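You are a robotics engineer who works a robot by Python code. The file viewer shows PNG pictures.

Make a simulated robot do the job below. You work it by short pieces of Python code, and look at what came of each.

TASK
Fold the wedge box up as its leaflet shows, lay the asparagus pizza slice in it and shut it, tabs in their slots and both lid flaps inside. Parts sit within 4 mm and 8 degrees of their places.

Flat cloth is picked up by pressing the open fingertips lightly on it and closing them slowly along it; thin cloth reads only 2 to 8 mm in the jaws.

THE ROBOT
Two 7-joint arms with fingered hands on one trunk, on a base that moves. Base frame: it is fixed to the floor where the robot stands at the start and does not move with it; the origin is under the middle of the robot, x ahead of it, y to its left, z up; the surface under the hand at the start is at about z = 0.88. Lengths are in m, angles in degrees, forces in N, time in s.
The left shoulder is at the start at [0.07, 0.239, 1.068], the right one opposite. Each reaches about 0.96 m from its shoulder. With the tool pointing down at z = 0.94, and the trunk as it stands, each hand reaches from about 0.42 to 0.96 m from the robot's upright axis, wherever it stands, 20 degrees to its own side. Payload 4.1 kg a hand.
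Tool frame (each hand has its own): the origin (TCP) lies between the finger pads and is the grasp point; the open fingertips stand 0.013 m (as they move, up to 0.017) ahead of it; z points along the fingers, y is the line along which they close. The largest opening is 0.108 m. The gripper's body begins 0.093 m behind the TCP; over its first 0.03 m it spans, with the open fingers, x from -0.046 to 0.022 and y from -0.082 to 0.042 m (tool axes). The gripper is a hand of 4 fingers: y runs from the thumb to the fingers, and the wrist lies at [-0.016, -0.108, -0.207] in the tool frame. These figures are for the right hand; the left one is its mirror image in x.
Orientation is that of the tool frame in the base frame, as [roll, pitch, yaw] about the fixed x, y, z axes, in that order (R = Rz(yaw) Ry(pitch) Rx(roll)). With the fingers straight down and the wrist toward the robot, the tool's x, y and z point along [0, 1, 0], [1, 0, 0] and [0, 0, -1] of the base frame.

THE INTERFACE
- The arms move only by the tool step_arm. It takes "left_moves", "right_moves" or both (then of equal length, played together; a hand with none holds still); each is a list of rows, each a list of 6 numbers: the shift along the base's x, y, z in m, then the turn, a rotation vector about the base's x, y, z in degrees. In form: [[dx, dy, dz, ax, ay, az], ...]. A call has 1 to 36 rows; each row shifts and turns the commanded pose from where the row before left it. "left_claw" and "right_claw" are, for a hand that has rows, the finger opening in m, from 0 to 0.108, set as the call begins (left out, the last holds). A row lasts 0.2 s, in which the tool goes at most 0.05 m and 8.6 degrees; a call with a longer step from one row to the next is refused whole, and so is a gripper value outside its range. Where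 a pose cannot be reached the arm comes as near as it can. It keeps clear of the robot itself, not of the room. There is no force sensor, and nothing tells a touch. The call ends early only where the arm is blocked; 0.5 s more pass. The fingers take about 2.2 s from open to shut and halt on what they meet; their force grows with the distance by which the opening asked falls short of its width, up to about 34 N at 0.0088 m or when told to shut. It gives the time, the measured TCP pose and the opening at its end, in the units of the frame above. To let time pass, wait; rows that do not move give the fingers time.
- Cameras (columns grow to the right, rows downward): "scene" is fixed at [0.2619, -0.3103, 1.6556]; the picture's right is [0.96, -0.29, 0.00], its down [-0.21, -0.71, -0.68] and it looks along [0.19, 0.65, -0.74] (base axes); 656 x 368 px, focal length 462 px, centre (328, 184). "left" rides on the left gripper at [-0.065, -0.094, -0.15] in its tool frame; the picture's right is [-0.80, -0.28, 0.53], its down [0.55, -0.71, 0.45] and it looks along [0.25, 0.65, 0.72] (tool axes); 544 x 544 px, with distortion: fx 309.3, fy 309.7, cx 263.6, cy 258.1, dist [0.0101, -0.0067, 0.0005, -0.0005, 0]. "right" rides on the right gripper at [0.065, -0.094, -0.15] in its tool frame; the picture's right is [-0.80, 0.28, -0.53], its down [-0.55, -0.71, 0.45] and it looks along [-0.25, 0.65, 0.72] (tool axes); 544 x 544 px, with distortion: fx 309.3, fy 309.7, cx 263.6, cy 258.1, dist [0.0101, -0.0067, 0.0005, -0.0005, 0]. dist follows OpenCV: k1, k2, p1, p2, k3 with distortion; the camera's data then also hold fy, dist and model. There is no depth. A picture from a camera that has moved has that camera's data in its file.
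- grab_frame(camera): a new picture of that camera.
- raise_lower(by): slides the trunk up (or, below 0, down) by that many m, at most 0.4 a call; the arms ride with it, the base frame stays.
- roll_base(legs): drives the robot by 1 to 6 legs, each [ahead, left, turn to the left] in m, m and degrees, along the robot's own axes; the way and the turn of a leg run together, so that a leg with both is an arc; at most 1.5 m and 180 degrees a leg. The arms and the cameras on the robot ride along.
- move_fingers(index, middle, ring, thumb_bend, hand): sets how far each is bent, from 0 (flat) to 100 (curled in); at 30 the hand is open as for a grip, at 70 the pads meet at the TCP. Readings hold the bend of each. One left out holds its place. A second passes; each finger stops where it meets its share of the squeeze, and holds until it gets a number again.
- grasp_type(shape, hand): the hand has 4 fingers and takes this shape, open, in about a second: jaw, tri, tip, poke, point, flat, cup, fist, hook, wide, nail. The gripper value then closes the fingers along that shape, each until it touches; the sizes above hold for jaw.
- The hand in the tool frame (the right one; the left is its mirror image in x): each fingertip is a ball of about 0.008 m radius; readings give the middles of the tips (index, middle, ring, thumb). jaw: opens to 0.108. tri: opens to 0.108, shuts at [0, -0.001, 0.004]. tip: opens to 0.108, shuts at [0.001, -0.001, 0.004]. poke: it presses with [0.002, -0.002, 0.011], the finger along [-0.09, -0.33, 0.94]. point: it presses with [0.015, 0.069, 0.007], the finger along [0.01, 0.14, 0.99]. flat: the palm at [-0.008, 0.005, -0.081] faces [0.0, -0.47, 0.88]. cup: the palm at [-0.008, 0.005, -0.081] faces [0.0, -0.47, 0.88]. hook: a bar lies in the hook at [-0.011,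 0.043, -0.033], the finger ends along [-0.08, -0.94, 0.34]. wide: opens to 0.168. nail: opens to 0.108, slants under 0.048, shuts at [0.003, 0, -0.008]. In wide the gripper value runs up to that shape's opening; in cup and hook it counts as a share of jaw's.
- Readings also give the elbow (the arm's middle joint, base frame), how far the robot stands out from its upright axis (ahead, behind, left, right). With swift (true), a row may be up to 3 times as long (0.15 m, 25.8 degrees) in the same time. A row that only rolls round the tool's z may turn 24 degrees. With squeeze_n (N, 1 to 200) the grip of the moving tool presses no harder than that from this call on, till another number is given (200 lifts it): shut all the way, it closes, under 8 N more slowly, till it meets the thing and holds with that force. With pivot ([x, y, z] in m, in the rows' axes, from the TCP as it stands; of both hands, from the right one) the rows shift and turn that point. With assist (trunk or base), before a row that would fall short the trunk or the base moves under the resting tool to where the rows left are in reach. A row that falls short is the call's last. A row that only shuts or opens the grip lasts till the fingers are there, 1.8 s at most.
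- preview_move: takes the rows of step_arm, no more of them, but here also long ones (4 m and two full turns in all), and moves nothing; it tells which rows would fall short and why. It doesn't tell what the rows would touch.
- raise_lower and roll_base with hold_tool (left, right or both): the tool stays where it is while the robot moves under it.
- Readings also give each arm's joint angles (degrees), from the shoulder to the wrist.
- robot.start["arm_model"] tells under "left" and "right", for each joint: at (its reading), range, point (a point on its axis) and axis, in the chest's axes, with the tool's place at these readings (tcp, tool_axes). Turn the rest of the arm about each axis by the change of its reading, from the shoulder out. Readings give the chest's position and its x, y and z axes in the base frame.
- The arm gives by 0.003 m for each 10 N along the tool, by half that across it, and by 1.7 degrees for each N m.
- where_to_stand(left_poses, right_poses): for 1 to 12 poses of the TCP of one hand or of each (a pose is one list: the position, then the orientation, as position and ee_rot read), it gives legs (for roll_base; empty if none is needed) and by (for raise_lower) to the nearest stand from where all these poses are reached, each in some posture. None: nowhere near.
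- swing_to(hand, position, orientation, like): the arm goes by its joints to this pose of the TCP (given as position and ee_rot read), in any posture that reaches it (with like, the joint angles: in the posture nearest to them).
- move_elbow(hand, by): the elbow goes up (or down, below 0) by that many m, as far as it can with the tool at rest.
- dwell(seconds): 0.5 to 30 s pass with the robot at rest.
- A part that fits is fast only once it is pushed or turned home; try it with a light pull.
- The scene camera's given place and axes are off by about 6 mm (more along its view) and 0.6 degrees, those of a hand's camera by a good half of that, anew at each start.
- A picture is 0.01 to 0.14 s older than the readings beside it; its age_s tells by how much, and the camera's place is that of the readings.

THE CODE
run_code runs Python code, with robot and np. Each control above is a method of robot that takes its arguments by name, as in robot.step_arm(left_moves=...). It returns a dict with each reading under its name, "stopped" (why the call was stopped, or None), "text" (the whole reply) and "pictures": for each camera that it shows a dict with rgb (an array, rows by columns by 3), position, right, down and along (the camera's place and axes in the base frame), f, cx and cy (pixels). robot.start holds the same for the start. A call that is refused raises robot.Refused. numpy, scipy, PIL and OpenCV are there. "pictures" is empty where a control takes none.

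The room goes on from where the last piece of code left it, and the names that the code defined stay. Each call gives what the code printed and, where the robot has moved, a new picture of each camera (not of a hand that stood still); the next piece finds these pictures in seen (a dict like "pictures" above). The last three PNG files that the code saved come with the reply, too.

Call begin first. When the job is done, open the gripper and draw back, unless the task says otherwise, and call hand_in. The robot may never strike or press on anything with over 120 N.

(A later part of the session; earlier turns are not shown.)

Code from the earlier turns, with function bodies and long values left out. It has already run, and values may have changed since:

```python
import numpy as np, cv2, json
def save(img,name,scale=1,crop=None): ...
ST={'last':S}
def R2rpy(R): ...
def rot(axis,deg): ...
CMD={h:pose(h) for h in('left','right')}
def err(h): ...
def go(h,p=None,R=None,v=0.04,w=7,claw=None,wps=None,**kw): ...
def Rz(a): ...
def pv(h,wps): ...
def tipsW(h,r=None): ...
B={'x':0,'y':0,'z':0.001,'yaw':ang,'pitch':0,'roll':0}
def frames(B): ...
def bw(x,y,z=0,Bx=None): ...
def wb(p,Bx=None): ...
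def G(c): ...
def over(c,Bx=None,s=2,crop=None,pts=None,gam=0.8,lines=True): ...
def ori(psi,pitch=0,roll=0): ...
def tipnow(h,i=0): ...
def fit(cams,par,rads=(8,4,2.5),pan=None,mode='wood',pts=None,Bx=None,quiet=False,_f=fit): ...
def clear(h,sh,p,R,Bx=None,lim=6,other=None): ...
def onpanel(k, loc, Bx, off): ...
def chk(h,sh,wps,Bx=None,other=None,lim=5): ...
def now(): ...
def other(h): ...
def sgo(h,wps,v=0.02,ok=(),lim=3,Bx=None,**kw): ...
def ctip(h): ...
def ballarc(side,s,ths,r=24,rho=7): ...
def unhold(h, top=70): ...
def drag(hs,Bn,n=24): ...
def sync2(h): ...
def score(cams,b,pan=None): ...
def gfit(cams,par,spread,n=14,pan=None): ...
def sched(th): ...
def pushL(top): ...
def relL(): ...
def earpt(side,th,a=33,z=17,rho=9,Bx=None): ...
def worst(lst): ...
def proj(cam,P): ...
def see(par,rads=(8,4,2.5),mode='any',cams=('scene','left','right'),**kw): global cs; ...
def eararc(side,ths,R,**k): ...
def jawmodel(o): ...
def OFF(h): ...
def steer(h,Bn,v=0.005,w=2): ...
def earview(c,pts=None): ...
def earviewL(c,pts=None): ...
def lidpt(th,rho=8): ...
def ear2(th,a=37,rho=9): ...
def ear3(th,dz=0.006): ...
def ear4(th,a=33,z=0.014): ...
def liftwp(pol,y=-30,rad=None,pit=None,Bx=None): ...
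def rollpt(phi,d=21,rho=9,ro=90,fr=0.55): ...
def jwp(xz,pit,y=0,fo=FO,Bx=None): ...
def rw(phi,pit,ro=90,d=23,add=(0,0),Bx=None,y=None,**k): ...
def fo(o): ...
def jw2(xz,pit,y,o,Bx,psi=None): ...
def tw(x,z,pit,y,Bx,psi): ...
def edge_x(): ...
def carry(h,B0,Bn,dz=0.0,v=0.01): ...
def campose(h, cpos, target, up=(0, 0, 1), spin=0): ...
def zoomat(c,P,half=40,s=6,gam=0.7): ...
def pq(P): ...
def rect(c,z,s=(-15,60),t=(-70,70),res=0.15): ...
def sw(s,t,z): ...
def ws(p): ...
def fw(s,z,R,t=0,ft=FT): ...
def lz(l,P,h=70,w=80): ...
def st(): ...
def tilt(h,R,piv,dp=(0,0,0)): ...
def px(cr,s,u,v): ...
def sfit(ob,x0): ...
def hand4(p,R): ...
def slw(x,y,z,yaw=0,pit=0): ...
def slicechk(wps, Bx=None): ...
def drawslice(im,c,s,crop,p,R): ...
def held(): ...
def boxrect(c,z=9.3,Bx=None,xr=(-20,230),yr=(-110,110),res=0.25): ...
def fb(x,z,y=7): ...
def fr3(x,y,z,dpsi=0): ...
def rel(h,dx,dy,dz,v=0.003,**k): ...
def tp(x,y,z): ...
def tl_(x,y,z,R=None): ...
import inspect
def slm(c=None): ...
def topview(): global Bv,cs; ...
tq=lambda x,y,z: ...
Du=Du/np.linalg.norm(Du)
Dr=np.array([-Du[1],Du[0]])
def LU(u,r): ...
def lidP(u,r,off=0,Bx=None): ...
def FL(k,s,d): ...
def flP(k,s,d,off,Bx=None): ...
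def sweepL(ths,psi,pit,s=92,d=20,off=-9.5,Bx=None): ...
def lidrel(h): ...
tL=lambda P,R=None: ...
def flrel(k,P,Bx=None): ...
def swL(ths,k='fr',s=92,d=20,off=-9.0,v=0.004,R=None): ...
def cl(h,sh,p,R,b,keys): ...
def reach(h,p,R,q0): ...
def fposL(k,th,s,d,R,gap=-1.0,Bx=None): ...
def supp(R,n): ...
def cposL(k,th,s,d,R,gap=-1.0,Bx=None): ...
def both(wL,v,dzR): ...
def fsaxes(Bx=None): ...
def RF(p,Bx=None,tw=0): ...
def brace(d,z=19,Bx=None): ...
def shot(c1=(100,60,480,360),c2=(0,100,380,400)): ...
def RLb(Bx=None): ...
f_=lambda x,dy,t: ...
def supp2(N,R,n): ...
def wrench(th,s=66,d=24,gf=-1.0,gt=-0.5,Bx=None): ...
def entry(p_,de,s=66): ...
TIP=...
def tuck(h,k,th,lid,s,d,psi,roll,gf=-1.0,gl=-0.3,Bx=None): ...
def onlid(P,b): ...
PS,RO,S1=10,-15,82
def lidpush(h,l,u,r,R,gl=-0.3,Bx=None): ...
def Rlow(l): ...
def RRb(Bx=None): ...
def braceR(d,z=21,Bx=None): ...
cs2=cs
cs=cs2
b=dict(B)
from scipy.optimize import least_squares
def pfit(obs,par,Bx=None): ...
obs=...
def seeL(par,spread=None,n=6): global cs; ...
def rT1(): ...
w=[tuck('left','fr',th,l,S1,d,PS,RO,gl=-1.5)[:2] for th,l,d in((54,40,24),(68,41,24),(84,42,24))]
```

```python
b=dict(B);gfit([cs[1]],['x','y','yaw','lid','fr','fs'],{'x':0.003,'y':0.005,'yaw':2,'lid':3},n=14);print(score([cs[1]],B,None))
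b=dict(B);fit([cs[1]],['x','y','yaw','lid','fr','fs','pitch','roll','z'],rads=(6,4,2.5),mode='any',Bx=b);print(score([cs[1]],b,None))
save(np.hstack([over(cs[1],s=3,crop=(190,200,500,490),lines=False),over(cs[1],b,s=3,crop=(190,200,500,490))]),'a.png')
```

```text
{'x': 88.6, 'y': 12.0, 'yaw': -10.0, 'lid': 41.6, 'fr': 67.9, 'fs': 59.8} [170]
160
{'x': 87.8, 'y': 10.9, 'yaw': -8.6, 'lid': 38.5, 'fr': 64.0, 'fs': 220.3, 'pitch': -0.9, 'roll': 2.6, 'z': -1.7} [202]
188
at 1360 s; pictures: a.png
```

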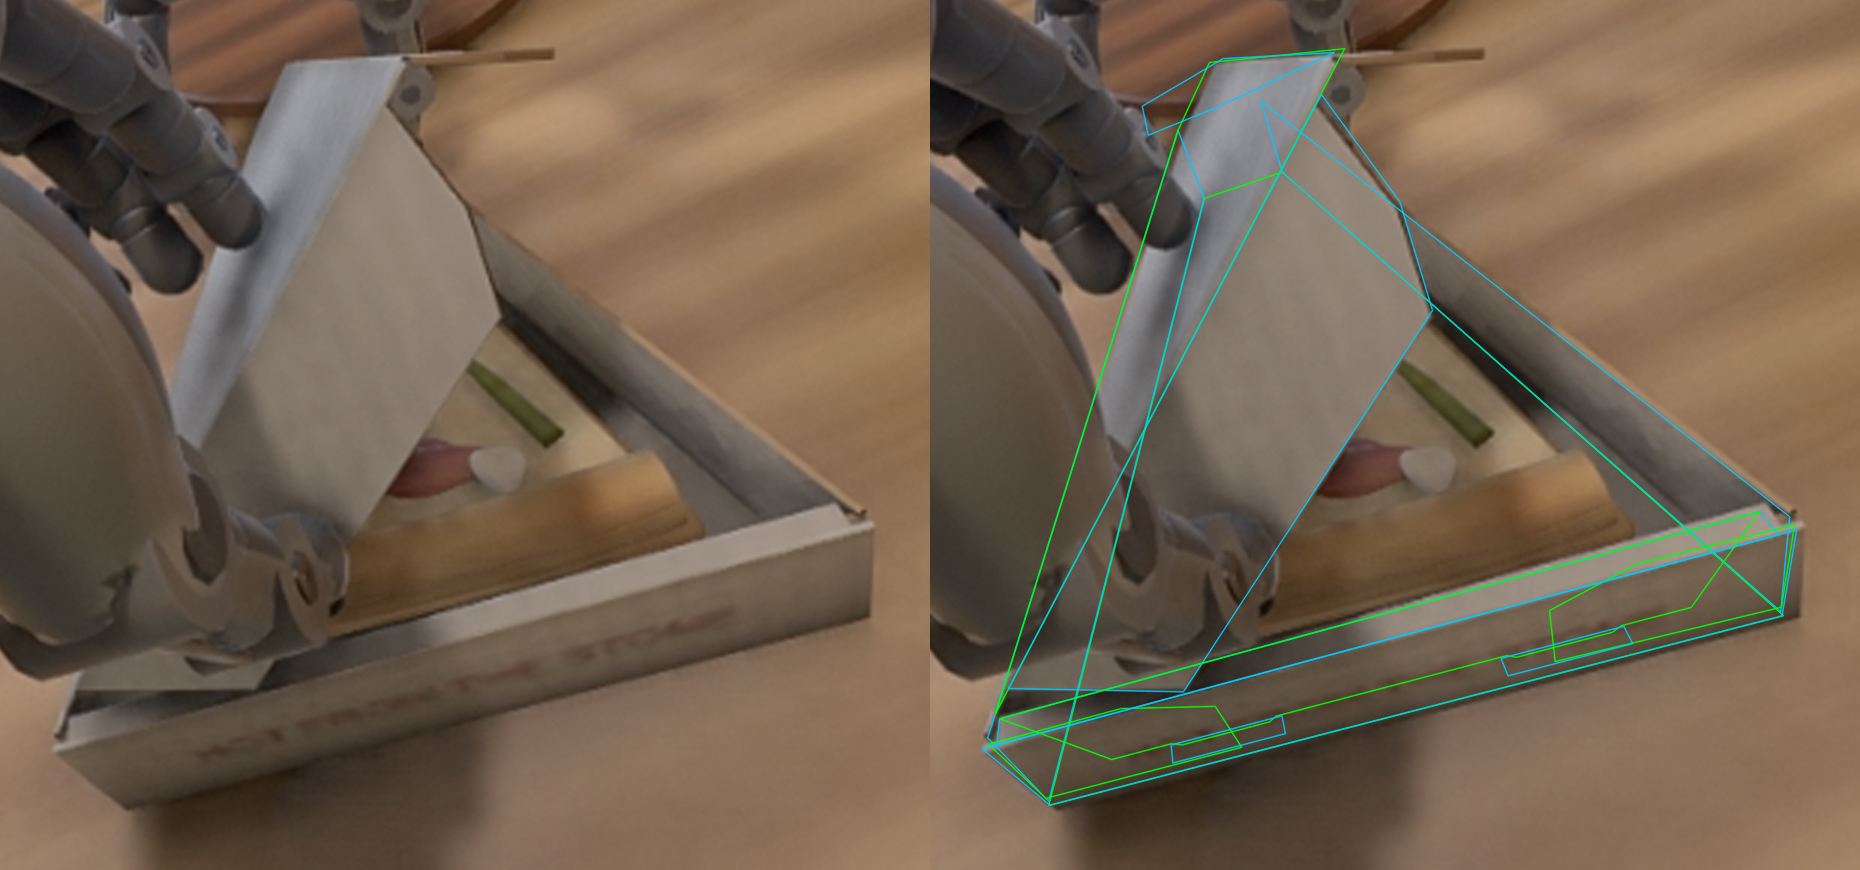

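```python
def ob(c,org,s,d):
    f={'bl':lambda b:bw(-0.85,85.2,0.5,b),'br':lambda b:bw(-0.85,-85.2,0.5,b),'tl':lambda b:onpanel('ro',(-37.2,84.9),b,-0.85),'tr':lambda b:onpanel('ro',(-37.2,-84.9),b,-0.85),
       'c1':lambda b:flP('fr',34.5,30.3,-0.8,b),'c2':lambda b:flP('fr',128.6,30.2,-0.8,b),'h':lambda b:flP('fr',148.3,0,-0.8,b),'ap':lambda b:lidP(59.2,156,-0.8,b),
       's1':lambda b:flP('fs',119.6,30.3,-0.8,b),'s2':lambda b:flP('fs',19.2,31.5,-0.8,b),'sh':lambda b:flP('fs',158.6,0,-0.8,b),'sh0':lambda b:flP('fs',0,0,-0.8,b),'ln':lambda b:lidP(221,28,-0.8,b),
       'wn':lambda b:onpanel('wr',(213.3,-49.8),b,-0.8),'wb':lambda b:bw(202,-17.3,0.5,b)}
    return [(c,f[k],(np.array(v)+0.5)/s-0.5+org) for k,v in d.items()]
o=ob(cs[1],(190,200),3,dict(bl=(127,808),br=(871,616),tr=(874,521),tl=(54,750),c1=(255,690),c2=(500,318),h=(386,105),ap=(405,60)))
B['fs']=68
b=dict(B);pfit(o,['x','y','yaw','lid','fr'],b)
b2=dict(B);pfit(o,['x','y','yaw','lid','fr','z','pitch','roll'],b2)
for bb in(b,b2): print(onlid(tipnow('left'),bb),flrel('fr',tipsW('left')[3],bb),np.round(wb(flP('fr',34.5,30.3,0,bb),bb),1))
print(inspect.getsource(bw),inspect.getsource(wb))
```

```text
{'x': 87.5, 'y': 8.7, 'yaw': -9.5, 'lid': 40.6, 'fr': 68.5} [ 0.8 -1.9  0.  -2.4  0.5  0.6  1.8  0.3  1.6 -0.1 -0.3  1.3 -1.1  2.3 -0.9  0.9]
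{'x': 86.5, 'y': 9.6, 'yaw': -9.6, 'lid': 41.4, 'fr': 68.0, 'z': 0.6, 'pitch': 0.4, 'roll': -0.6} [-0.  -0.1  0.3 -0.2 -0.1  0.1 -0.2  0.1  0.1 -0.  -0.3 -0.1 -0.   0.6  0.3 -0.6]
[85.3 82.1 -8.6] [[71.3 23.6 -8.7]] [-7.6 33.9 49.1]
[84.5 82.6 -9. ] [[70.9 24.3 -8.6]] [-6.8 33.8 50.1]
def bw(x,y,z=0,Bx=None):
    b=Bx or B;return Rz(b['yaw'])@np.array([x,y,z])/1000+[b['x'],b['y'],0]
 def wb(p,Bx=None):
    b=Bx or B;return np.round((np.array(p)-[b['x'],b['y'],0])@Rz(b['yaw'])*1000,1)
at 1360 s; pictures: none, as the robot has not moved
```

```python
B.update(b2);S1=72;PS=8
w=[tuck('left','fr',th,l,S1,d,PS,RO,gl=-0.5,gf=-0.5) for th,l,d in((70,41.5,24),(85,42,23.5),(98,42.5,23))]
print([x[2] for x in w],R2rpy(CMD['left'][1]),R2rpy(w[0][1]),np.round((w[0][0]-CMD['left'][0])*1000,1),err('left')[0])
go('left',wps=[x[:2] for x in w[1:]],v=0.0025,w=1.5);B.update(fr=90)
cs=[G(c) for c in('scene','left','right')]
fit([cs[1]],['x','y','yaw','lid','fr'],rads=(6,4,2.5),mode='any');rT1()
def zz(): save(np.hstack([over(cs[1],s=3,crop=(190,200,500,490),lines=False),over(cs[1],s=3,crop=(190,200,500,490))]),'a.png')
zz()
```

```text
[np.float64(-12.0), np.float64(-17.25), np.float64(-19.5)] [164.2384  14.4601  84.1959] [167.5896  14.6648  85.2082] [ 3.3  2.6 -2.3] [ 2.2  2.9 -3. ]
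{'x': 93.4, 'y': 11.6, 'yaw': -8.6, 'lid': 42.8, 'fr': 79.7} [191]
idx [89.5 85.6 -4.9] th [70.1 28.2 -5.6] corner [-1.6 31.7 46.2] [0.0044, -0.0379, 0.002] [0.0082, 0.0338, 0.0045] [-0.0031, -0.0354, 0.0028]
at 1361 s; pictures: scene, left, a.png
```

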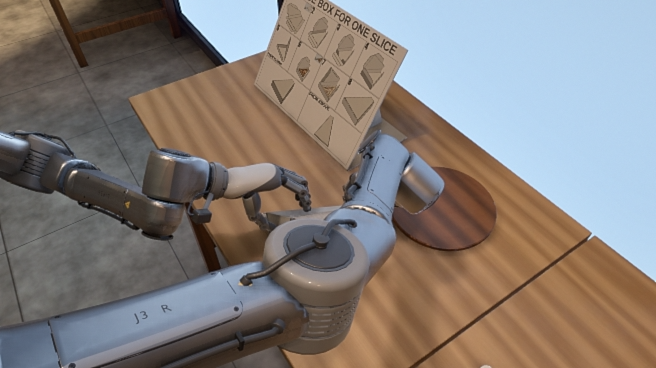

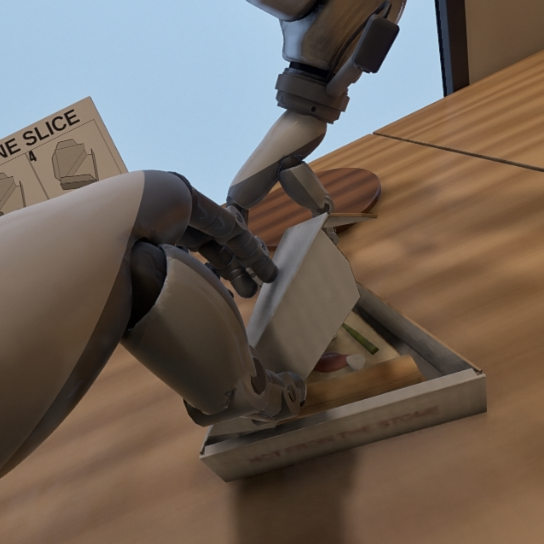

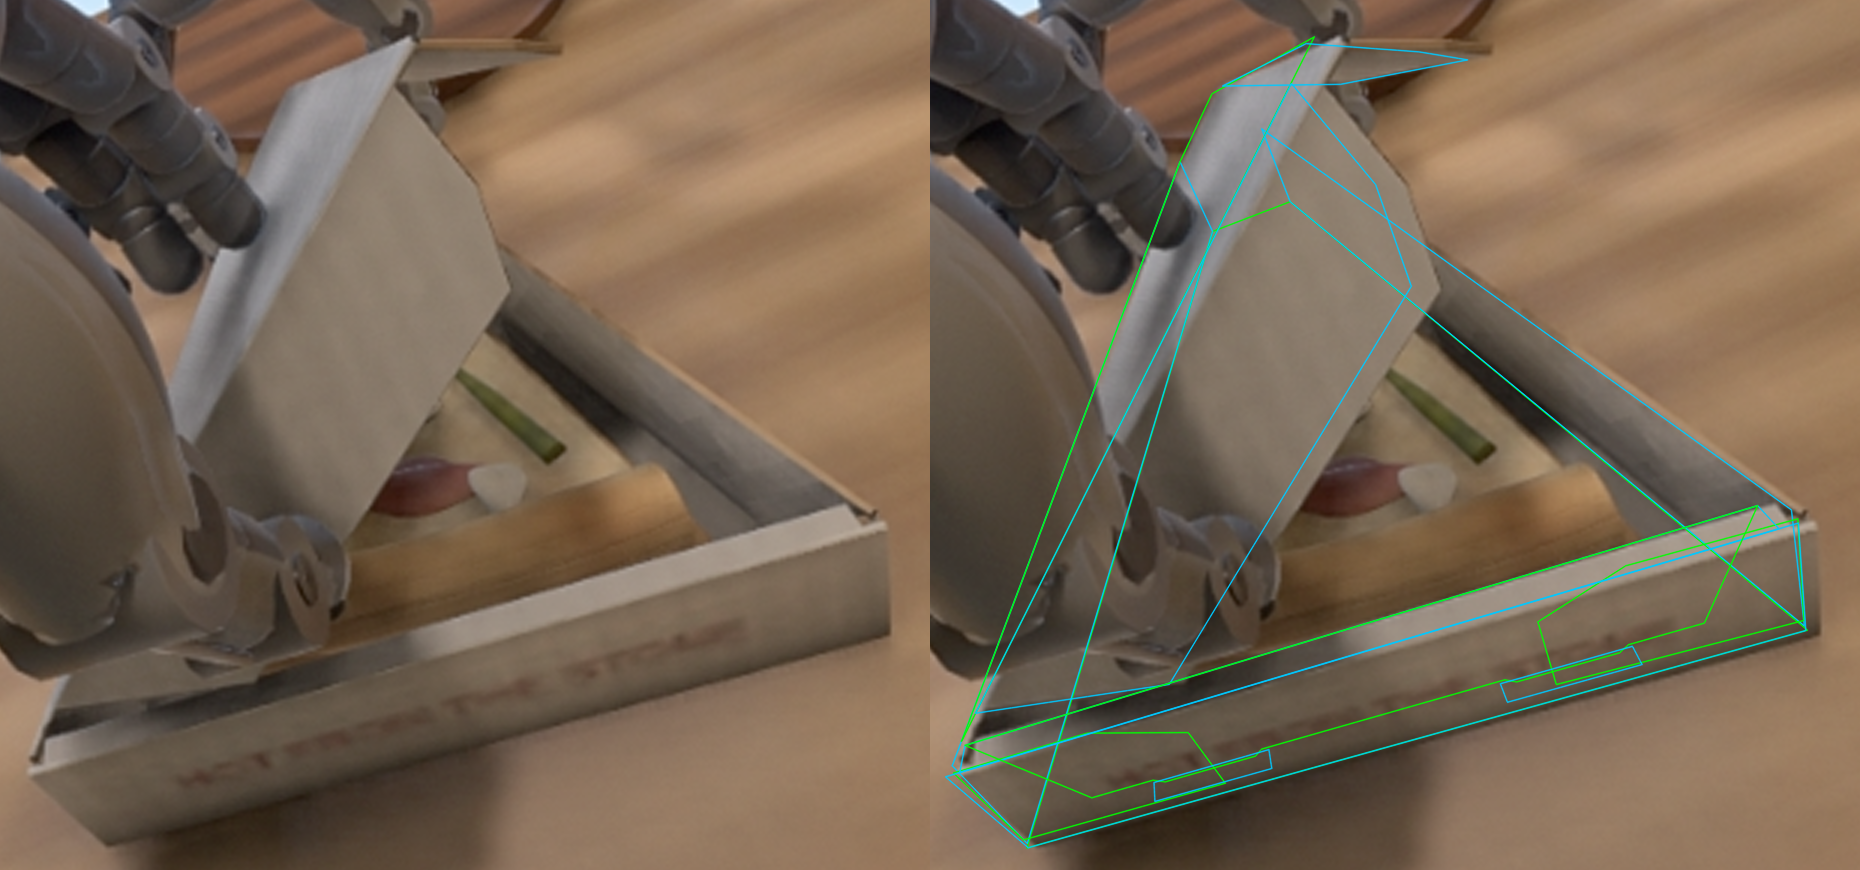

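```python
def PF(**d):
    o=ob(cs[1],(190,200),3,d);b=dict(B);pfit(o,['x','y','yaw','lid','fr'],b);pfit(o,['x','y','yaw','lid','fr','z','pitch','roll']);rT1()
PF(bl=(107,846),br=(889,634),tr=(888,522),tl=(28,772),c1=(255,680),c2=(510,290),h=(397,86),ap=(412,40))
```

```text
{'x': 93.2, 'y': 9.2, 'yaw': -8.8, 'lid': 44.0, 'fr': 81.9} [-0.8 -0.4  1.5 -0.1 -0.7 -0.2 -1.4  0.5 -0.4  0.1  0.1 -0.3 -0.6  0.2  1.2 -1.1]
{'x': 93.4, 'y': 9.1, 'yaw': -8.7, 'lid': 43.7, 'fr': 81.4, 'z': -0.5, 'pitch': 0.6, 'roll': -0.4} [-0.7 -0.6  1.3 -0.6 -0.9  0.4 -0.4  0.5  0.2  0.3 -0.1 -0.4 -0.7  0.5  1.  -0.7]
idx [87.7 84.7 -9.1] th [69.1 24.6 -8.4] corner [-0.6 31.3 44.1] [0.0044, -0.0379, 0.002] [0.0082, 0.0338, 0.0045] [-0.0031, -0.0354, 0.0028]
at 1361 s; pictures: none, as the robot has not moved
```

```python
S1=70
w=[tuck('left','fr',th,l,S1,d,PS,RO,gl=-0.5,gf=-0.5) for th,l,d in((81.4,43.7,24),(94,43.5,23.5),(105,43.5,23))]
dp=CMD['left'][0]-w[0][0];print([x[2] for x in w],np.round(dp*1000,1),R2rpy(CMD['left'][1]),R2rpy(w[0][1]))
dR=CMD['left'][1]@w[0][1].T
def follow(h,ws,i=3,v=0.0025):
    # move the thumb tip and the orientation by the plan's changes, from where they are now
    T=TIP[h][1];p,R=CMD[h];t0=ws[0][0]+ws[0][1]@T;out=[]
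    for x in ws[1:]:
        Rn=x[1]@ws[0][1].T@R;out.append((p+R@T+(x[0]+x[1]@T-t0)-Rn@T,Rn))
    return go(h,wps=out,v=v,w=1.5)
follow('left',w);B.update(fr=98)
cs=[G(c) for c in('scene','left','right')]
save(over(cs[1],s=3,crop=(160,200,520,510),lines=False),'a.png');print(ST['last']['right_fingertips'])
```

```text
[np.float64(-16.5), np.float64(-19.0), np.float64(-19.5)] [-1.8 -3.2  2.8] [159.8665  14.1212  83.2857] [162.9512  14.3687  84.9037]
[[0.0082, 0.0338, 0.0045], [-0.0104, 0.0326, 0.0033], [-0.0272, 0.0339, 0.0008], [-0.0031, -0.0354, 0.0028]]
at 1363 s; pictures: scene, left, a.png
```

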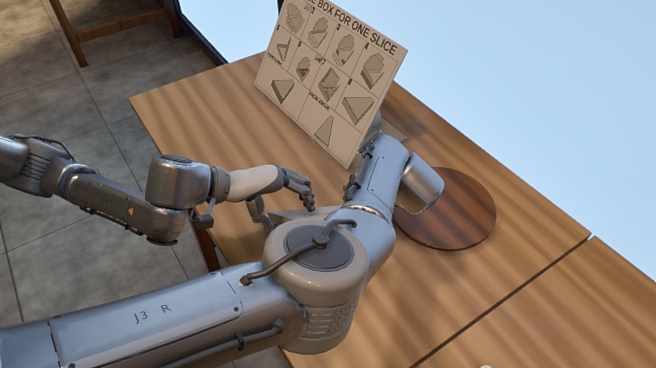

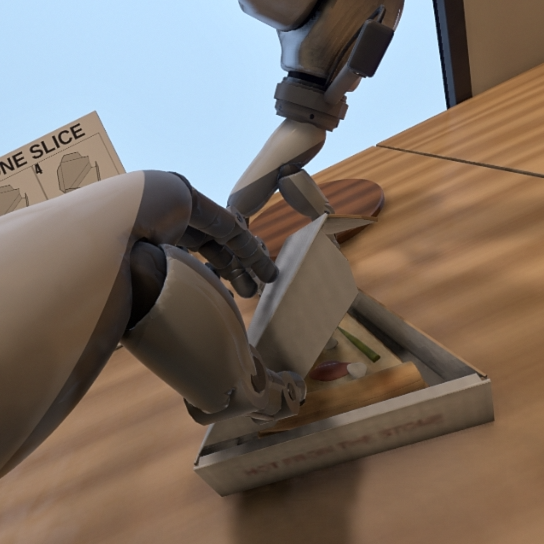

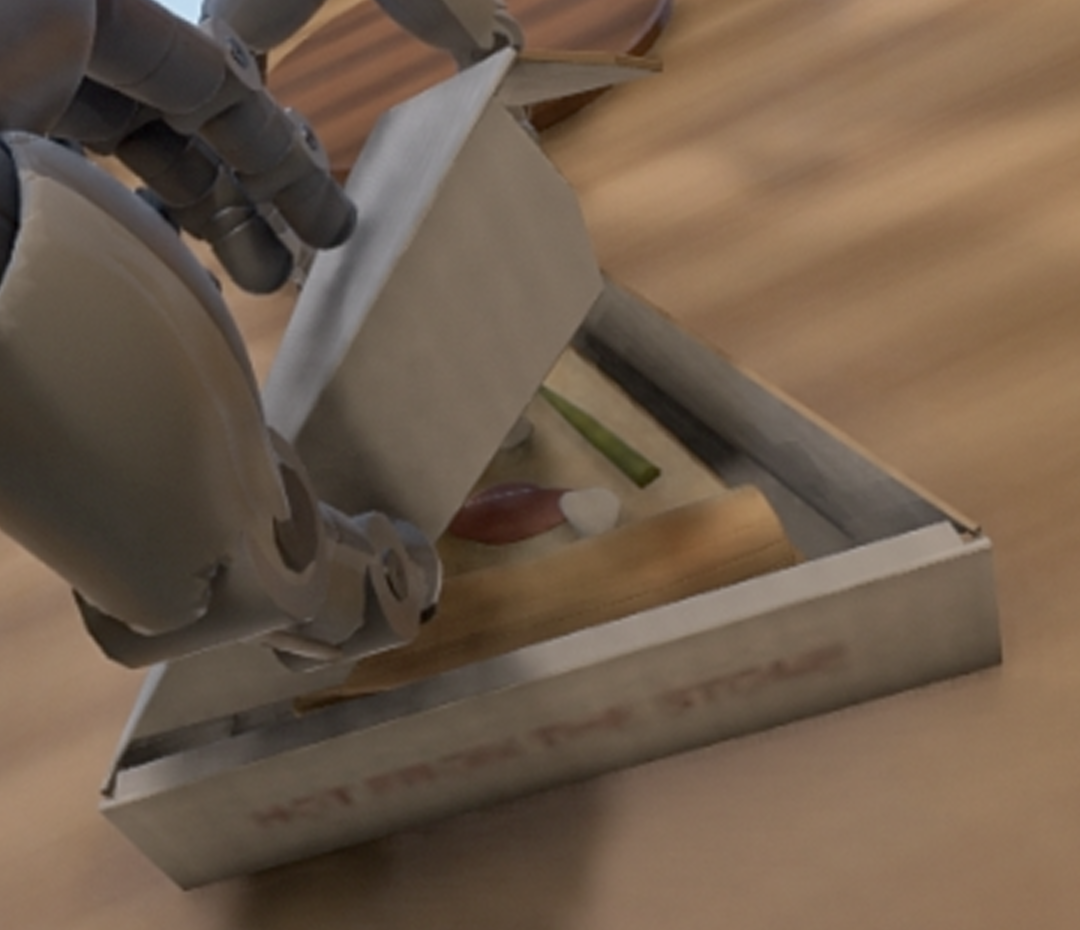

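```python
def PF(org=(160,200),**d):
    o=ob(cs[1],org,3,d);b=dict(B);pfit(o,['x','y','yaw','lid','fr'],b);pfit(o,['x','y','yaw','lid','fr','z','pitch','roll']);rT1()
PF(bl=(185,890),br=(1001,661),tr=(991,543),tl=(100,808),c1=(343,683),c2=(604,284),h=(496,98),ap=(511,47))
```

```text
{'x': 95.4, 'y': 9.0, 'yaw': -8.4, 'lid': 45.6, 'fr': 95.3} [-1.5 -0.4  1.4  0.2 -0.3 -0.9 -1.1  0.4  0.3 -0.2 -0.5  0.5 -0.5 -0.6  1.1 -0.5]
{'x': 95.6, 'y': 8.9, 'yaw': -8.3, 'lid': 45.2, 'fr': 95.1, 'z': -1.5, 'pitch': 0.8, 'roll': -0.1} [-1.5 -0.5  0.9 -0.5 -0.3  0.  -0.3  0.5  0.8 -0.1 -0.6  0.5 -0.6 -0.5  1.  -0.2]
idx [ 92.4  86.7 -11.5] th [70.7 22.6 -7.7] corner [ 6.4 30.1 40.1] [0.004, -0.0378, 0.0025] [0.0082, 0.0338, 0.0045] [-0.0031, -0.0354, 0.0028]
at 1363 s; pictures: none, as the robot has not moved
```

```python
B.update(z=0,pitch=0.4,roll=-0.4)
w=[tuck('left','fr',th,l,S1,d,PS,RO,gl=-0.5,gf=-0.5) for th,l,d in((95,45.3,23),(103.5,45.3,23),(104,48,23))]
follow('left',w,v=0.002);B.update(fr=101,lid=48)
cs=[G(c) for c in('scene','left','right')]
save(over(cs[1],s=3,crop=(160,200,520,510),lines=False),'a.png');print(ST['last']['right_fingertips'])
```

```text
[[0.0082, 0.0338, 0.0045], [-0.0104, 0.0326, 0.0033], [-0.0272, 0.0339, 0.0008], [-0.0031, -0.0354, 0.0028]]
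at 1364 s; pictures: scene, left, a.png
```

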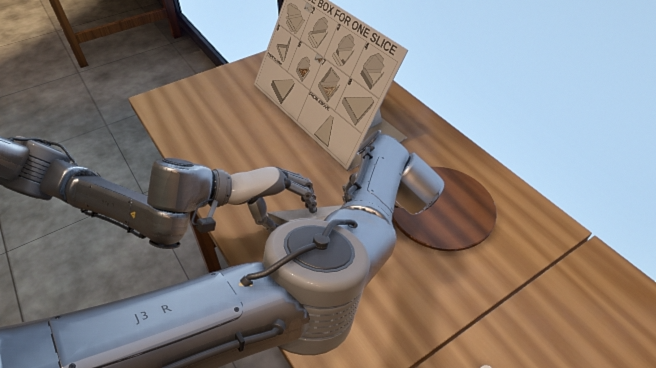

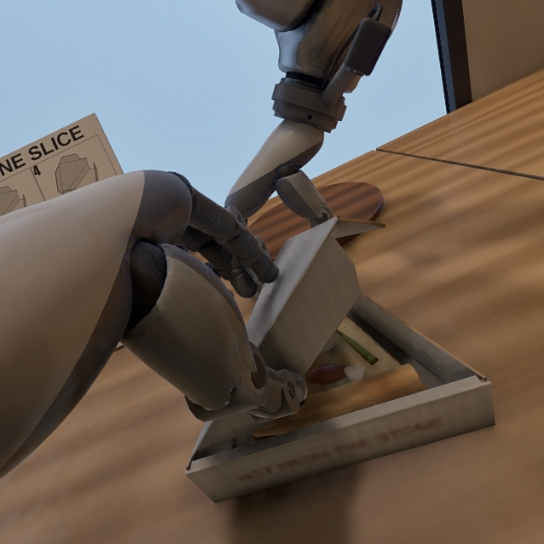

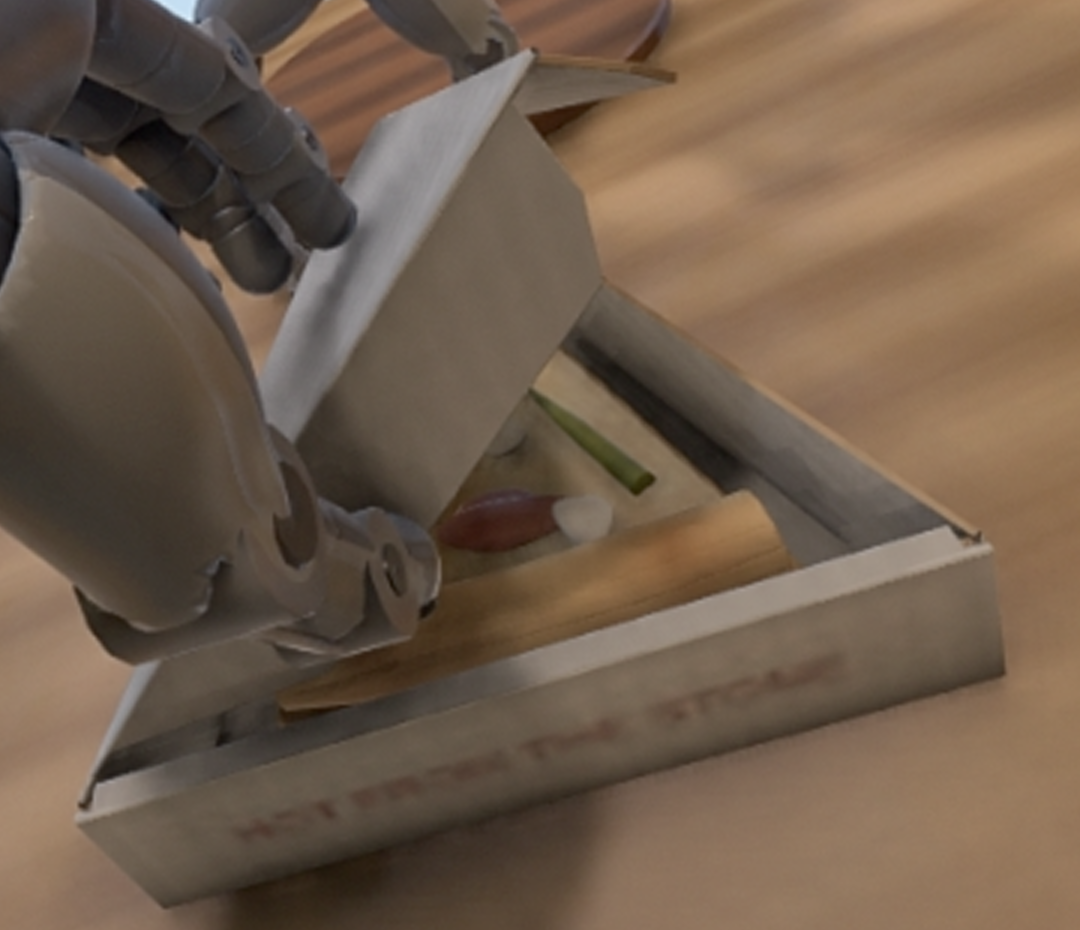

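```python
PF(bl=(166,908),br=(1005,673),tr=(993,548),tl=(74,821),c1=(322,674),c2=(602,281),h=(512,100),ap=(530,50))
if B['fr']>98:
    th,l=B['fr'],B['lid']
    w=[tuck('left','fr',t,ll,s,d,PS,RO,gl=-0.5,gf=-0.5) for t,ll,s,d in((th,l,70,23),(th,l+4,70,23),(th-1,57.5,71,22))]
    print(np.round(wb(w[-1][0]+w[-1][1]@TIP['left'][1]),1),clear('left','jaw60',w[-1][0],w[-1][1],w[-1][3],8))
    follow('left',w,v=0.002);B.update(lid=57)
    cs=[G(c) for c in('scene','left','right')]
    save(over(cs[1],s=3,crop=(160,200,520,510),lines=False),'a.png');print(ST['last']['right_fingertips'],ST['last']['left_fingertips'])
```

```text
{'x': 95.2, 'y': 7.1, 'yaw': -8.4, 'lid': 47.4, 'fr': 105.2} [-1.7 -0.4  0.7  0.5 -0.8 -0.4 -0.5  0.4  2.8 -0.4 -0.2  0.3 -0.7  0.2  0.4 -0.3]
{'x': 95.5, 'y': 7.1, 'yaw': -8.3, 'lid': 47.3, 'fr': 105.3, 'z': 0.4, 'pitch': -0.5, 'roll': -0.4} [-1.7 -0.8  0.4  0.1 -0.2 -0.2 -1.   0.8  2.4 -0.5 -0.1  0.4 -0.7  0.2  0.6 -0.6]
idx [ 97.5  80.8 -10.6] th [68.4 24.  -5.2] corner [10.7 30.2 39.8] [0.0035, -0.0373, 0.0034] [0.0082, 0.0338, 0.0045] [-0.0031, -0.0354, 0.0028]
[ 2.8  2.  56.1] ['idx-lid 0', 'th-fr 0']
[[0.0102, 0.0338, 0.0035], [-0.0104, 0.0326, 0.0033], [-0.0272, 0.0339, 0.0008], [-0.0033, -0.0337, 0.0036]] [[-0.0094, 0.0369, 0.0035], [0.0101, 0.0362, 0.0044], [0.0274, 0.0369, 0.0012], [0.0035, -0.0373, 0.0034]]
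at 1366 s; pictures: scene, left, a.png
```

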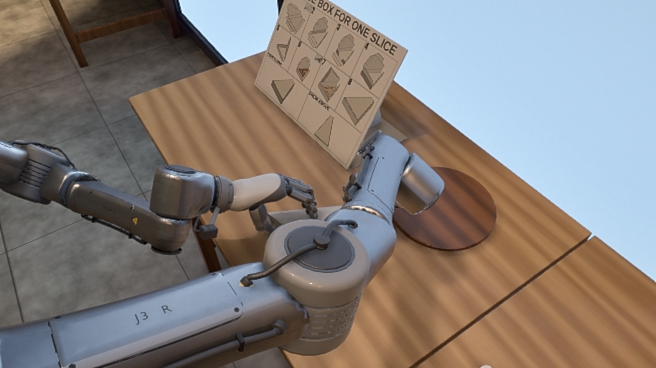

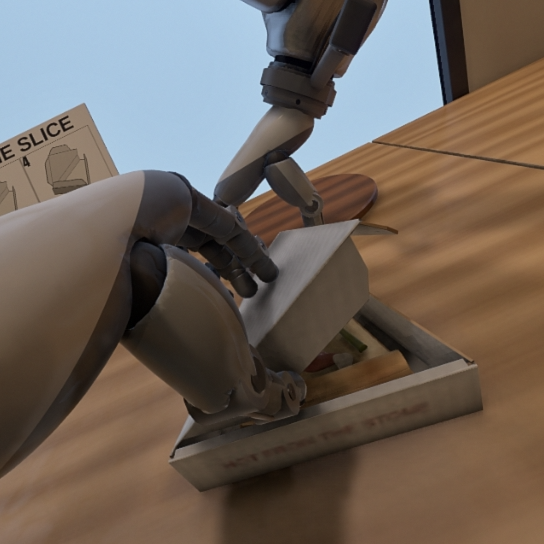

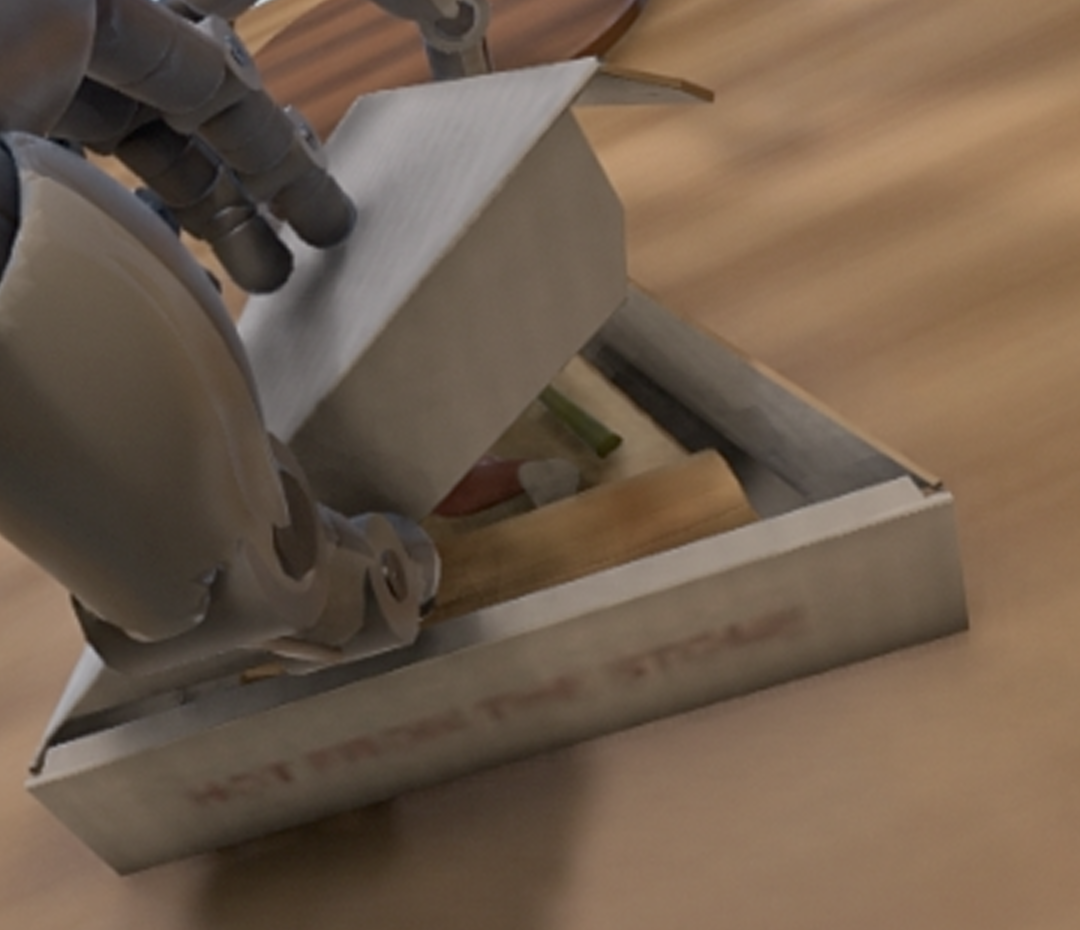

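```python
PF(bl=(123,876),br=(969,627),tr=(952,495),tl=(25,786),c2=(627,296),h=(570,106),ap=(596,57))
if B['lid']>55.5:
    F=frames(B)['lid'][0];uu=F[:,:2]@Du;rr=F[:,:2]@Dr;mm=F[:,2]
    I=TIP['left'][0];gap=-onlid(tipnow('left'),B)[2]-8.8
    go('left',wps=[tilt('left',CMD['left'][1],I,-uu*0.006+mm*(gap+1)/1000),tilt('left',rot(Rz(B['yaw']+8)@[0,1,0],8)@CMD['left'][1],I,-uu*0.016+rr*0.004+mm*(gap+3)/1000)],v=0.002,w=1.5)
    cs=[G(c) for c in('scene','left','right')];B.update(fr=96,lid=59)
    save(over(cs[1],s=3,crop=(160,200,520,510),lines=False),'a.png');print(ST['last']['right_fingertips'],ST['last']['left_fingertips'])
```

```text
{'x': 96.0, 'y': 6.6, 'yaw': -8.1, 'lid': 54.8, 'fr': 103.9} [-2.1 -1.   0.4 -0.2  0.2 -0.3 -1.8  0.6  0.3 -0.2 -0.  -0.4  0.9 -1. ]
{'x': 95.8, 'y': 6.4, 'yaw': -8.0, 'lid': 54.8, 'fr': 103.9, 'z': -1.1, 'pitch': 1.1, 'roll': -0.3} [-1.8 -0.5  0.9 -0.4 -0.3 -0.   0.3  0.4  0.2 -0.2 -0.3 -0.   0.4 -0.2]
idx [94.2 77.6 -8.5] th [67.6 27.  -8.1] corner [10.9 30.  31.6] [0.0035, -0.0373, 0.0034] [0.0102, 0.0338, 0.0035] [-0.0033, -0.0337, 0.0036]
at 1366 s; pictures: none, as the robot has not moved
```

```python
F=frames(B)['lid'][0];uu=F[:,:2]@Du;rr=F[:,:2]@Dr;mm=F[:,2];I=TIP['left'][0];ay=Rz(B['yaw']+8)@[0,1,0]
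go('left',wps=[tilt('left',rot(ay,3)@CMD['left'][1],I,-uu*0.002+mm*0.003),tilt('left',rot(ay,8)@CMD['left'][1],I,-uu*0.016+rr*0.004+mm*0.005)],v=0.002,w=1.5)
cs=[G(c) for c in('scene','left','right')];B.update(fr=96,lid=58)
save(over(cs[1],s=3,crop=(160,200,520,510),lines=False),'a.png');print(ST['last']['right_fingertips'],ST['last']['left_fingertips'])
```

```text
[[0.0093, 0.0333, 0.0038], [-0.0104, 0.0326, 0.0033], [-0.0272, 0.0339, 0.0008], [-0.0033, -0.0337, 0.0036]] [[-0.0094, 0.0369, 0.0035], [0.0101, 0.0362, 0.0044], [0.0274, 0.0369, 0.0012], [0.0035, -0.0373, 0.0034]]
at 1368 s; pictures: scene, left, a.png
```

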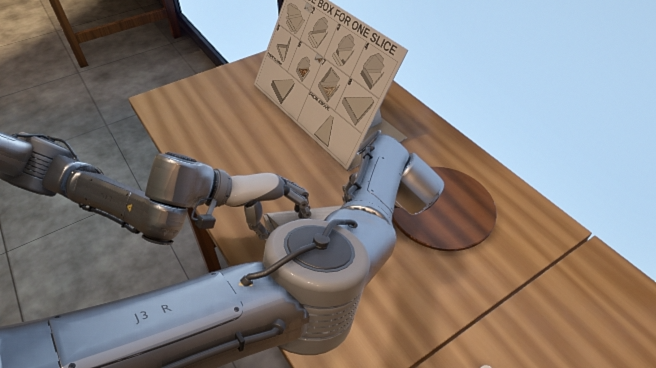

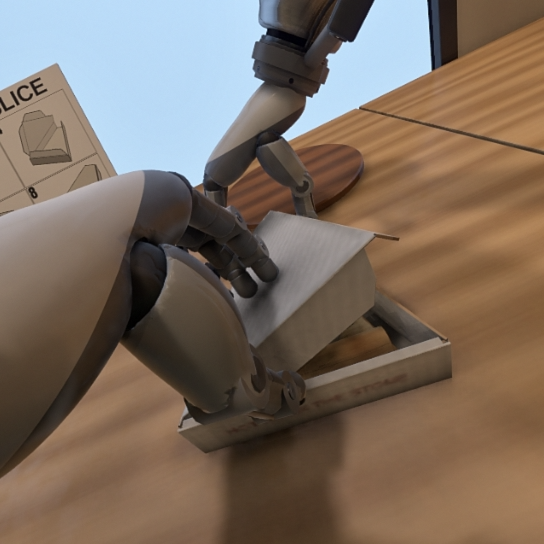

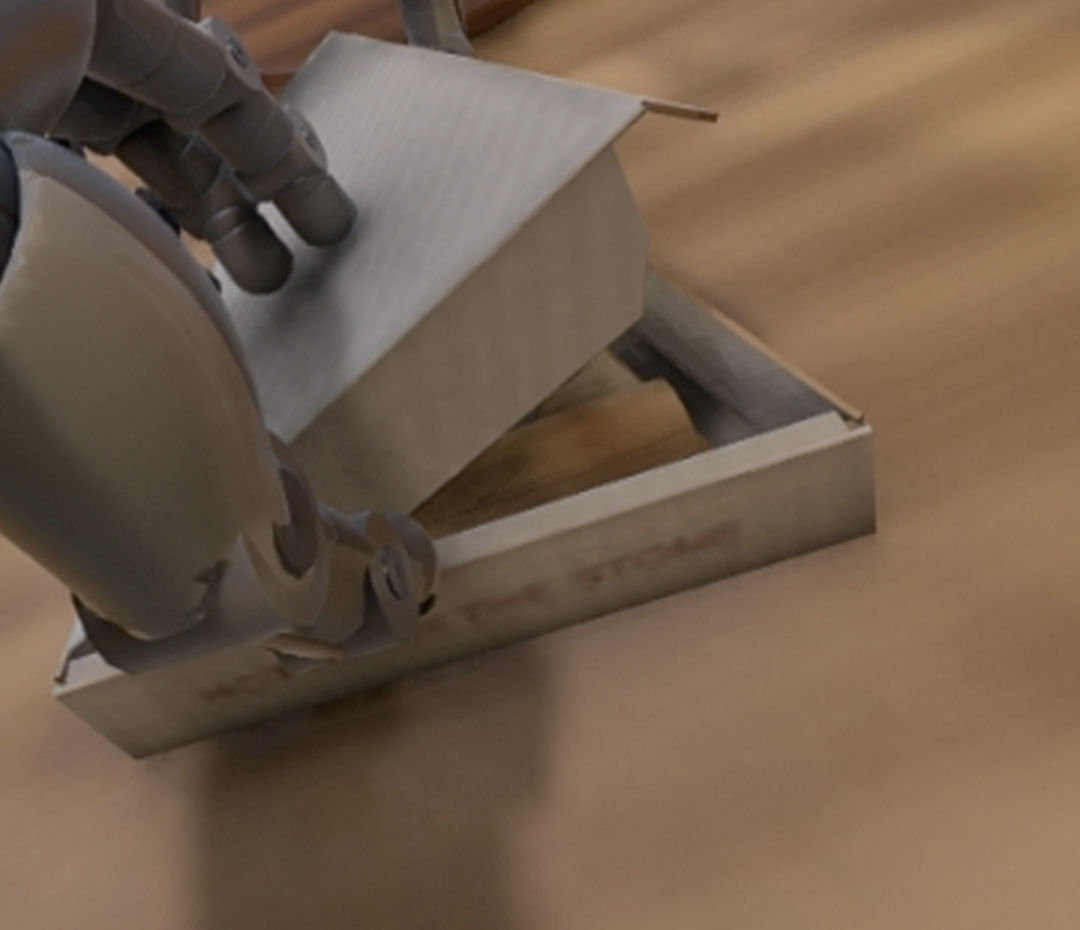

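```python
PF(bl=(137,758),br=(876,531),tr=(873,430),tl=(53,693),c2=(643,315),h=(614,146),ap=(645,102))
b=dict(B);pfit(ob(cs[1],(160,200),3,dict(s2=(717,119))),['fs'],b)
B['fs']=66
for s,psi,roll in((55,109,0),(55,100,0),(55,115,10),(45,109,10),(45,100,10)):
    print(s,psi,roll)
    for th,l,d in((66,61,24),(101,61,23),(101,73,22)):
        P,R,pit,b=tuck('right','fs',th,l,s,d,psi,roll)
        print('  ',th,l,pit,np.round(wb(P+R@TIP['right'][1])),onlid(P+R@TIP['right'][0],b),clear('right','jaw60',P,R,b,10,other('right')),np.round((P+R@[-0.016,-0.108,-0.207])*1000))
    print(pv('right',[(bw(200,-30,110),None),(P+[0,-0.05,0.05],R),(P,R)])[:150])
```

```text
{'x': 94.4, 'y': 5.7, 'yaw': -7.7, 'lid': 59.0, 'fr': 95.4} [ 0.4 -0.2  0.7 -0.1 -0.7  0.1  1.9  0.2 -0.1  0.1 -0.3  0.1 -0.6  1. ]
{'x': 94.5, 'y': 6.0, 'yaw': -7.8, 'lid': 58.8, 'fr': 95.1, 'z': 0.5, 'pitch': -0.2, 'roll': -0.1} [-0.1 -0.3  0.2  0.1 -0.3  0.1 -0.   0.3  0.  -0.   0.  -0.4  0.1  0.2]
idx [83.  78.  -7.2] th [ 71.9  19.2 -20.9] corner [ 5.6 30.  30.2] [0.0035, -0.0373, 0.0034] [0.0093, 0.0333, 0.0038] [-0.0033, -0.0337, 0.0036]
{'fs': 66.1} [0.6 0.2]
55 109 0
   66 61 -3.25 [ 72. -71.  83.] [62.  87.7 -9.6] ['idx-lid 1', 'idx-other.idx -17', 'idx-other.palm 8', 'th-fs -0', 'palm-other.idx 19', 'palm-other.palm 20'] [ 185. -152.  288.]
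   101 61 -8.75 [ 66. -62.  72.] [54.5 81.2 -8.9] ['idx-lid -0', 'idx-other.idx -18', 'idx-other.palm 8', 'th-lid 9', 'th-fs -0', 'palm-other.idx 17', 'palm-other.palm 19'] [ 184. -162.  269.]
   101 73 -15.75 [ 65. -67.  48.] [55.7 79.2 -9.1] ['idx-lid -0', 'idx-other.idx -16', 'th-wr 3', 'th-lid 8', 'th-fs -0', 'palm-other.idx 24'] [ 187. -189.  230.]
every row is in reach
55 100 0
   66 61 0.0 [ 72. -70.  83.] [70.8 78.6 -9.7] ['idx-lid 1', 'idx-other.idx -16', 'idx-other.palm 11', 'th-fs -0', 'palm-other.idx 12', 'palm-other.palm 17'] [ 172. -144.  293.]
   101 61 -5.25 [ 66. -62.  72.] [62.8 71.8 -8.9] ['idx-lid -0', 'idx-other.idx -16', 'idx-other.palm 8', 'th-lid 7', 'th-fs -0', 'palm-other.idx 9', 'palm-other.palm 14'] [ 168. -154.  275.]
   101 73 -13.75 [ 65. -67.  48.] [63.8 70.5 -8.9] ['idx-lid -0', 'idx-other.idx -16', 'th-wr 3', 'th-lid 7', 'th-fs -0', 'palm-other.idx 21'] [ 167. -187.  235.]
every row is in reach
55 115 10
   66 61 -4.25 [ 71. -71.  83.] [57.  95.1 -9.5] ['idx-lid 0', 'idx-other.idx -16', 'idx-other.palm 11', 'th-fs -1', 'palm-other.idx 21'] [ 228. -141.  281.]
   101 61 -9.75 [ 66. -62.  72.] [49.9 88.4 -8.9] ['idx-lid -0', 'idx-fr 8', 'idx-other.idx -18', 'idx-other.palm 10', 'th-lid 10', 'th-fs -0', 'palm-other.idx 18', 'palm-other.palm 24'] [ 230. -150.  261.]
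   101 73 -15.25 [ 65. -67.  48.] [51.2 85.5 -8.7] ['idx-lid -0', 'idx-fr 9', 'idx-other.idx -16', 'idx-other.th 23', 'th-wr 3', 'th-lid 8', 'th-fs -0', 'palm-other.idx 20'] [ 233. -171.  226.]
every row is in reach
45 109 10
   66 61 -1.75 [ 62. -74.  85.] [54.2 94.1 -9.3] ['idx-lid 0', 'idx-fr 10', 'idx-other.idx -18', 'idx-other.palm 7', 'th-fs -1', 'palm-other.idx 17', 'palm-other.palm 20'] [ 210. -141.  288.]
   101 61 -7.0 [ 57. -65.  75.] [46.6 87.3 -8.8] ['idx-lid -0', 'idx-fr 5', 'idx-other.idx -18', 'idx-other.palm 6', 'th-lid 9', 'th-fs -0', 'palm-other.idx 14', 'palm-other.palm 17'] [ 209. -150.  269.]
   101 73 -13.75 [ 55. -70.  49.] [47.8 85.1 -8.6] ['idx-lid -1', 'idx-fr 7', 'idx-other.idx -18', 'idx-other.th 21', 'th-wr 4', 'th-lid 8', 'th-fs -0', 'palm-other.idx 19'] [ 211. -177.  231.]
every row is in reach
45 100 10
   66 61 1.5 [ 63. -73.  85.] [63.1 84.9 -9.4] ['idx-lid 0', 'idx-other.idx -16', 'idx-other.palm 13', 'th-fs -0', 'palm-other.idx 14', 'palm-other.palm 21'] [ 199. -139.  291.]
   101 61 -3.5 [ 57. -65.  75.] [54.9 77.8 -8.7] ['idx-lid -0', 'idx-other.idx -16', 'idx-other.palm 10', 'th-lid 8', 'th-fs -0', 'palm-other.idx 9', 'palm-other.palm 17'] [ 195. -147.  275.]
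   101 73 -12.0 [ 55. -70.  49.] [55.9 76.6 -8.8] ['idx-lid -1', 'idx-other.idx -16', 'th-wr 4', 'th-lid 7', 'th-fs -0', 'palm-other.idx 19'] [ 194. -181.  235.]
every row is in reach
at 1368 s; pictures: scene
```

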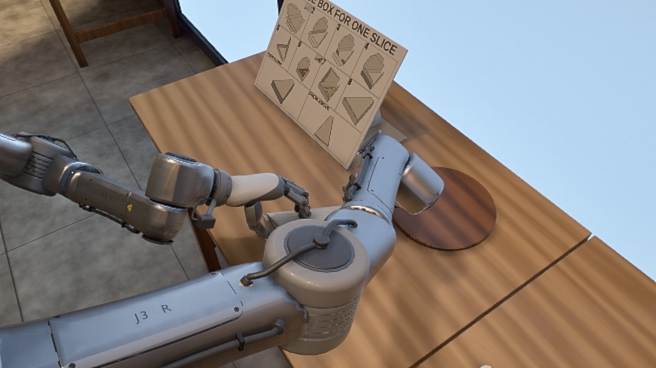

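```python
T_=np.array(ST['last']['right_fingertips']);TIP['right']=(T_[0],T_[3])
RT2=Rz(B['yaw'])@ori(104,0,5)
w=[(CMD['right'][0]+Rz(B['yaw'])@[0.014,0,0],None)]
go('right',wps=w,v=0.004)
w=[(CMD['right'][0]+[0,0,0.075],None),lidpush('right',59,128,66,RT2,25),lidpush('right',59,128,66,RT2,6)]
print(pv('right',w),chk('right','jaw50',w+[lidpush('right',62,128,66,RT2,-1)],None,other('right'),12))
sgo('right',w,v=0.015,lim=2,ok=('th-wr','idx-wl','idx-lid'))
cs=[G(c) for c in('scene','left','right')]
fit(cs[1:],['x','y','yaw','lid'],rads=(3,2),mode='any');print(onlid(tipnow('right'),B),onlid(tipnow('left'),B))
shot((160,150,540,450),(0,120,380,420))
```

```text
every row is in reach {'idx-wl': -1.0, 'idx-lid': -5.0, 'th-wr': 3.0, 'th-lid': 11.0, 'idx-other.idx': 23.0, 'idx-fs': 12.0}
{'x': 94.8, 'y': 4.5, 'yaw': -7.9, 'lid': 58.3} [126, 191]
[133.6  68.1 -17.7] [81.9 75.8 -7.2]
at 1373 s; pictures: scene, right, a.png
```

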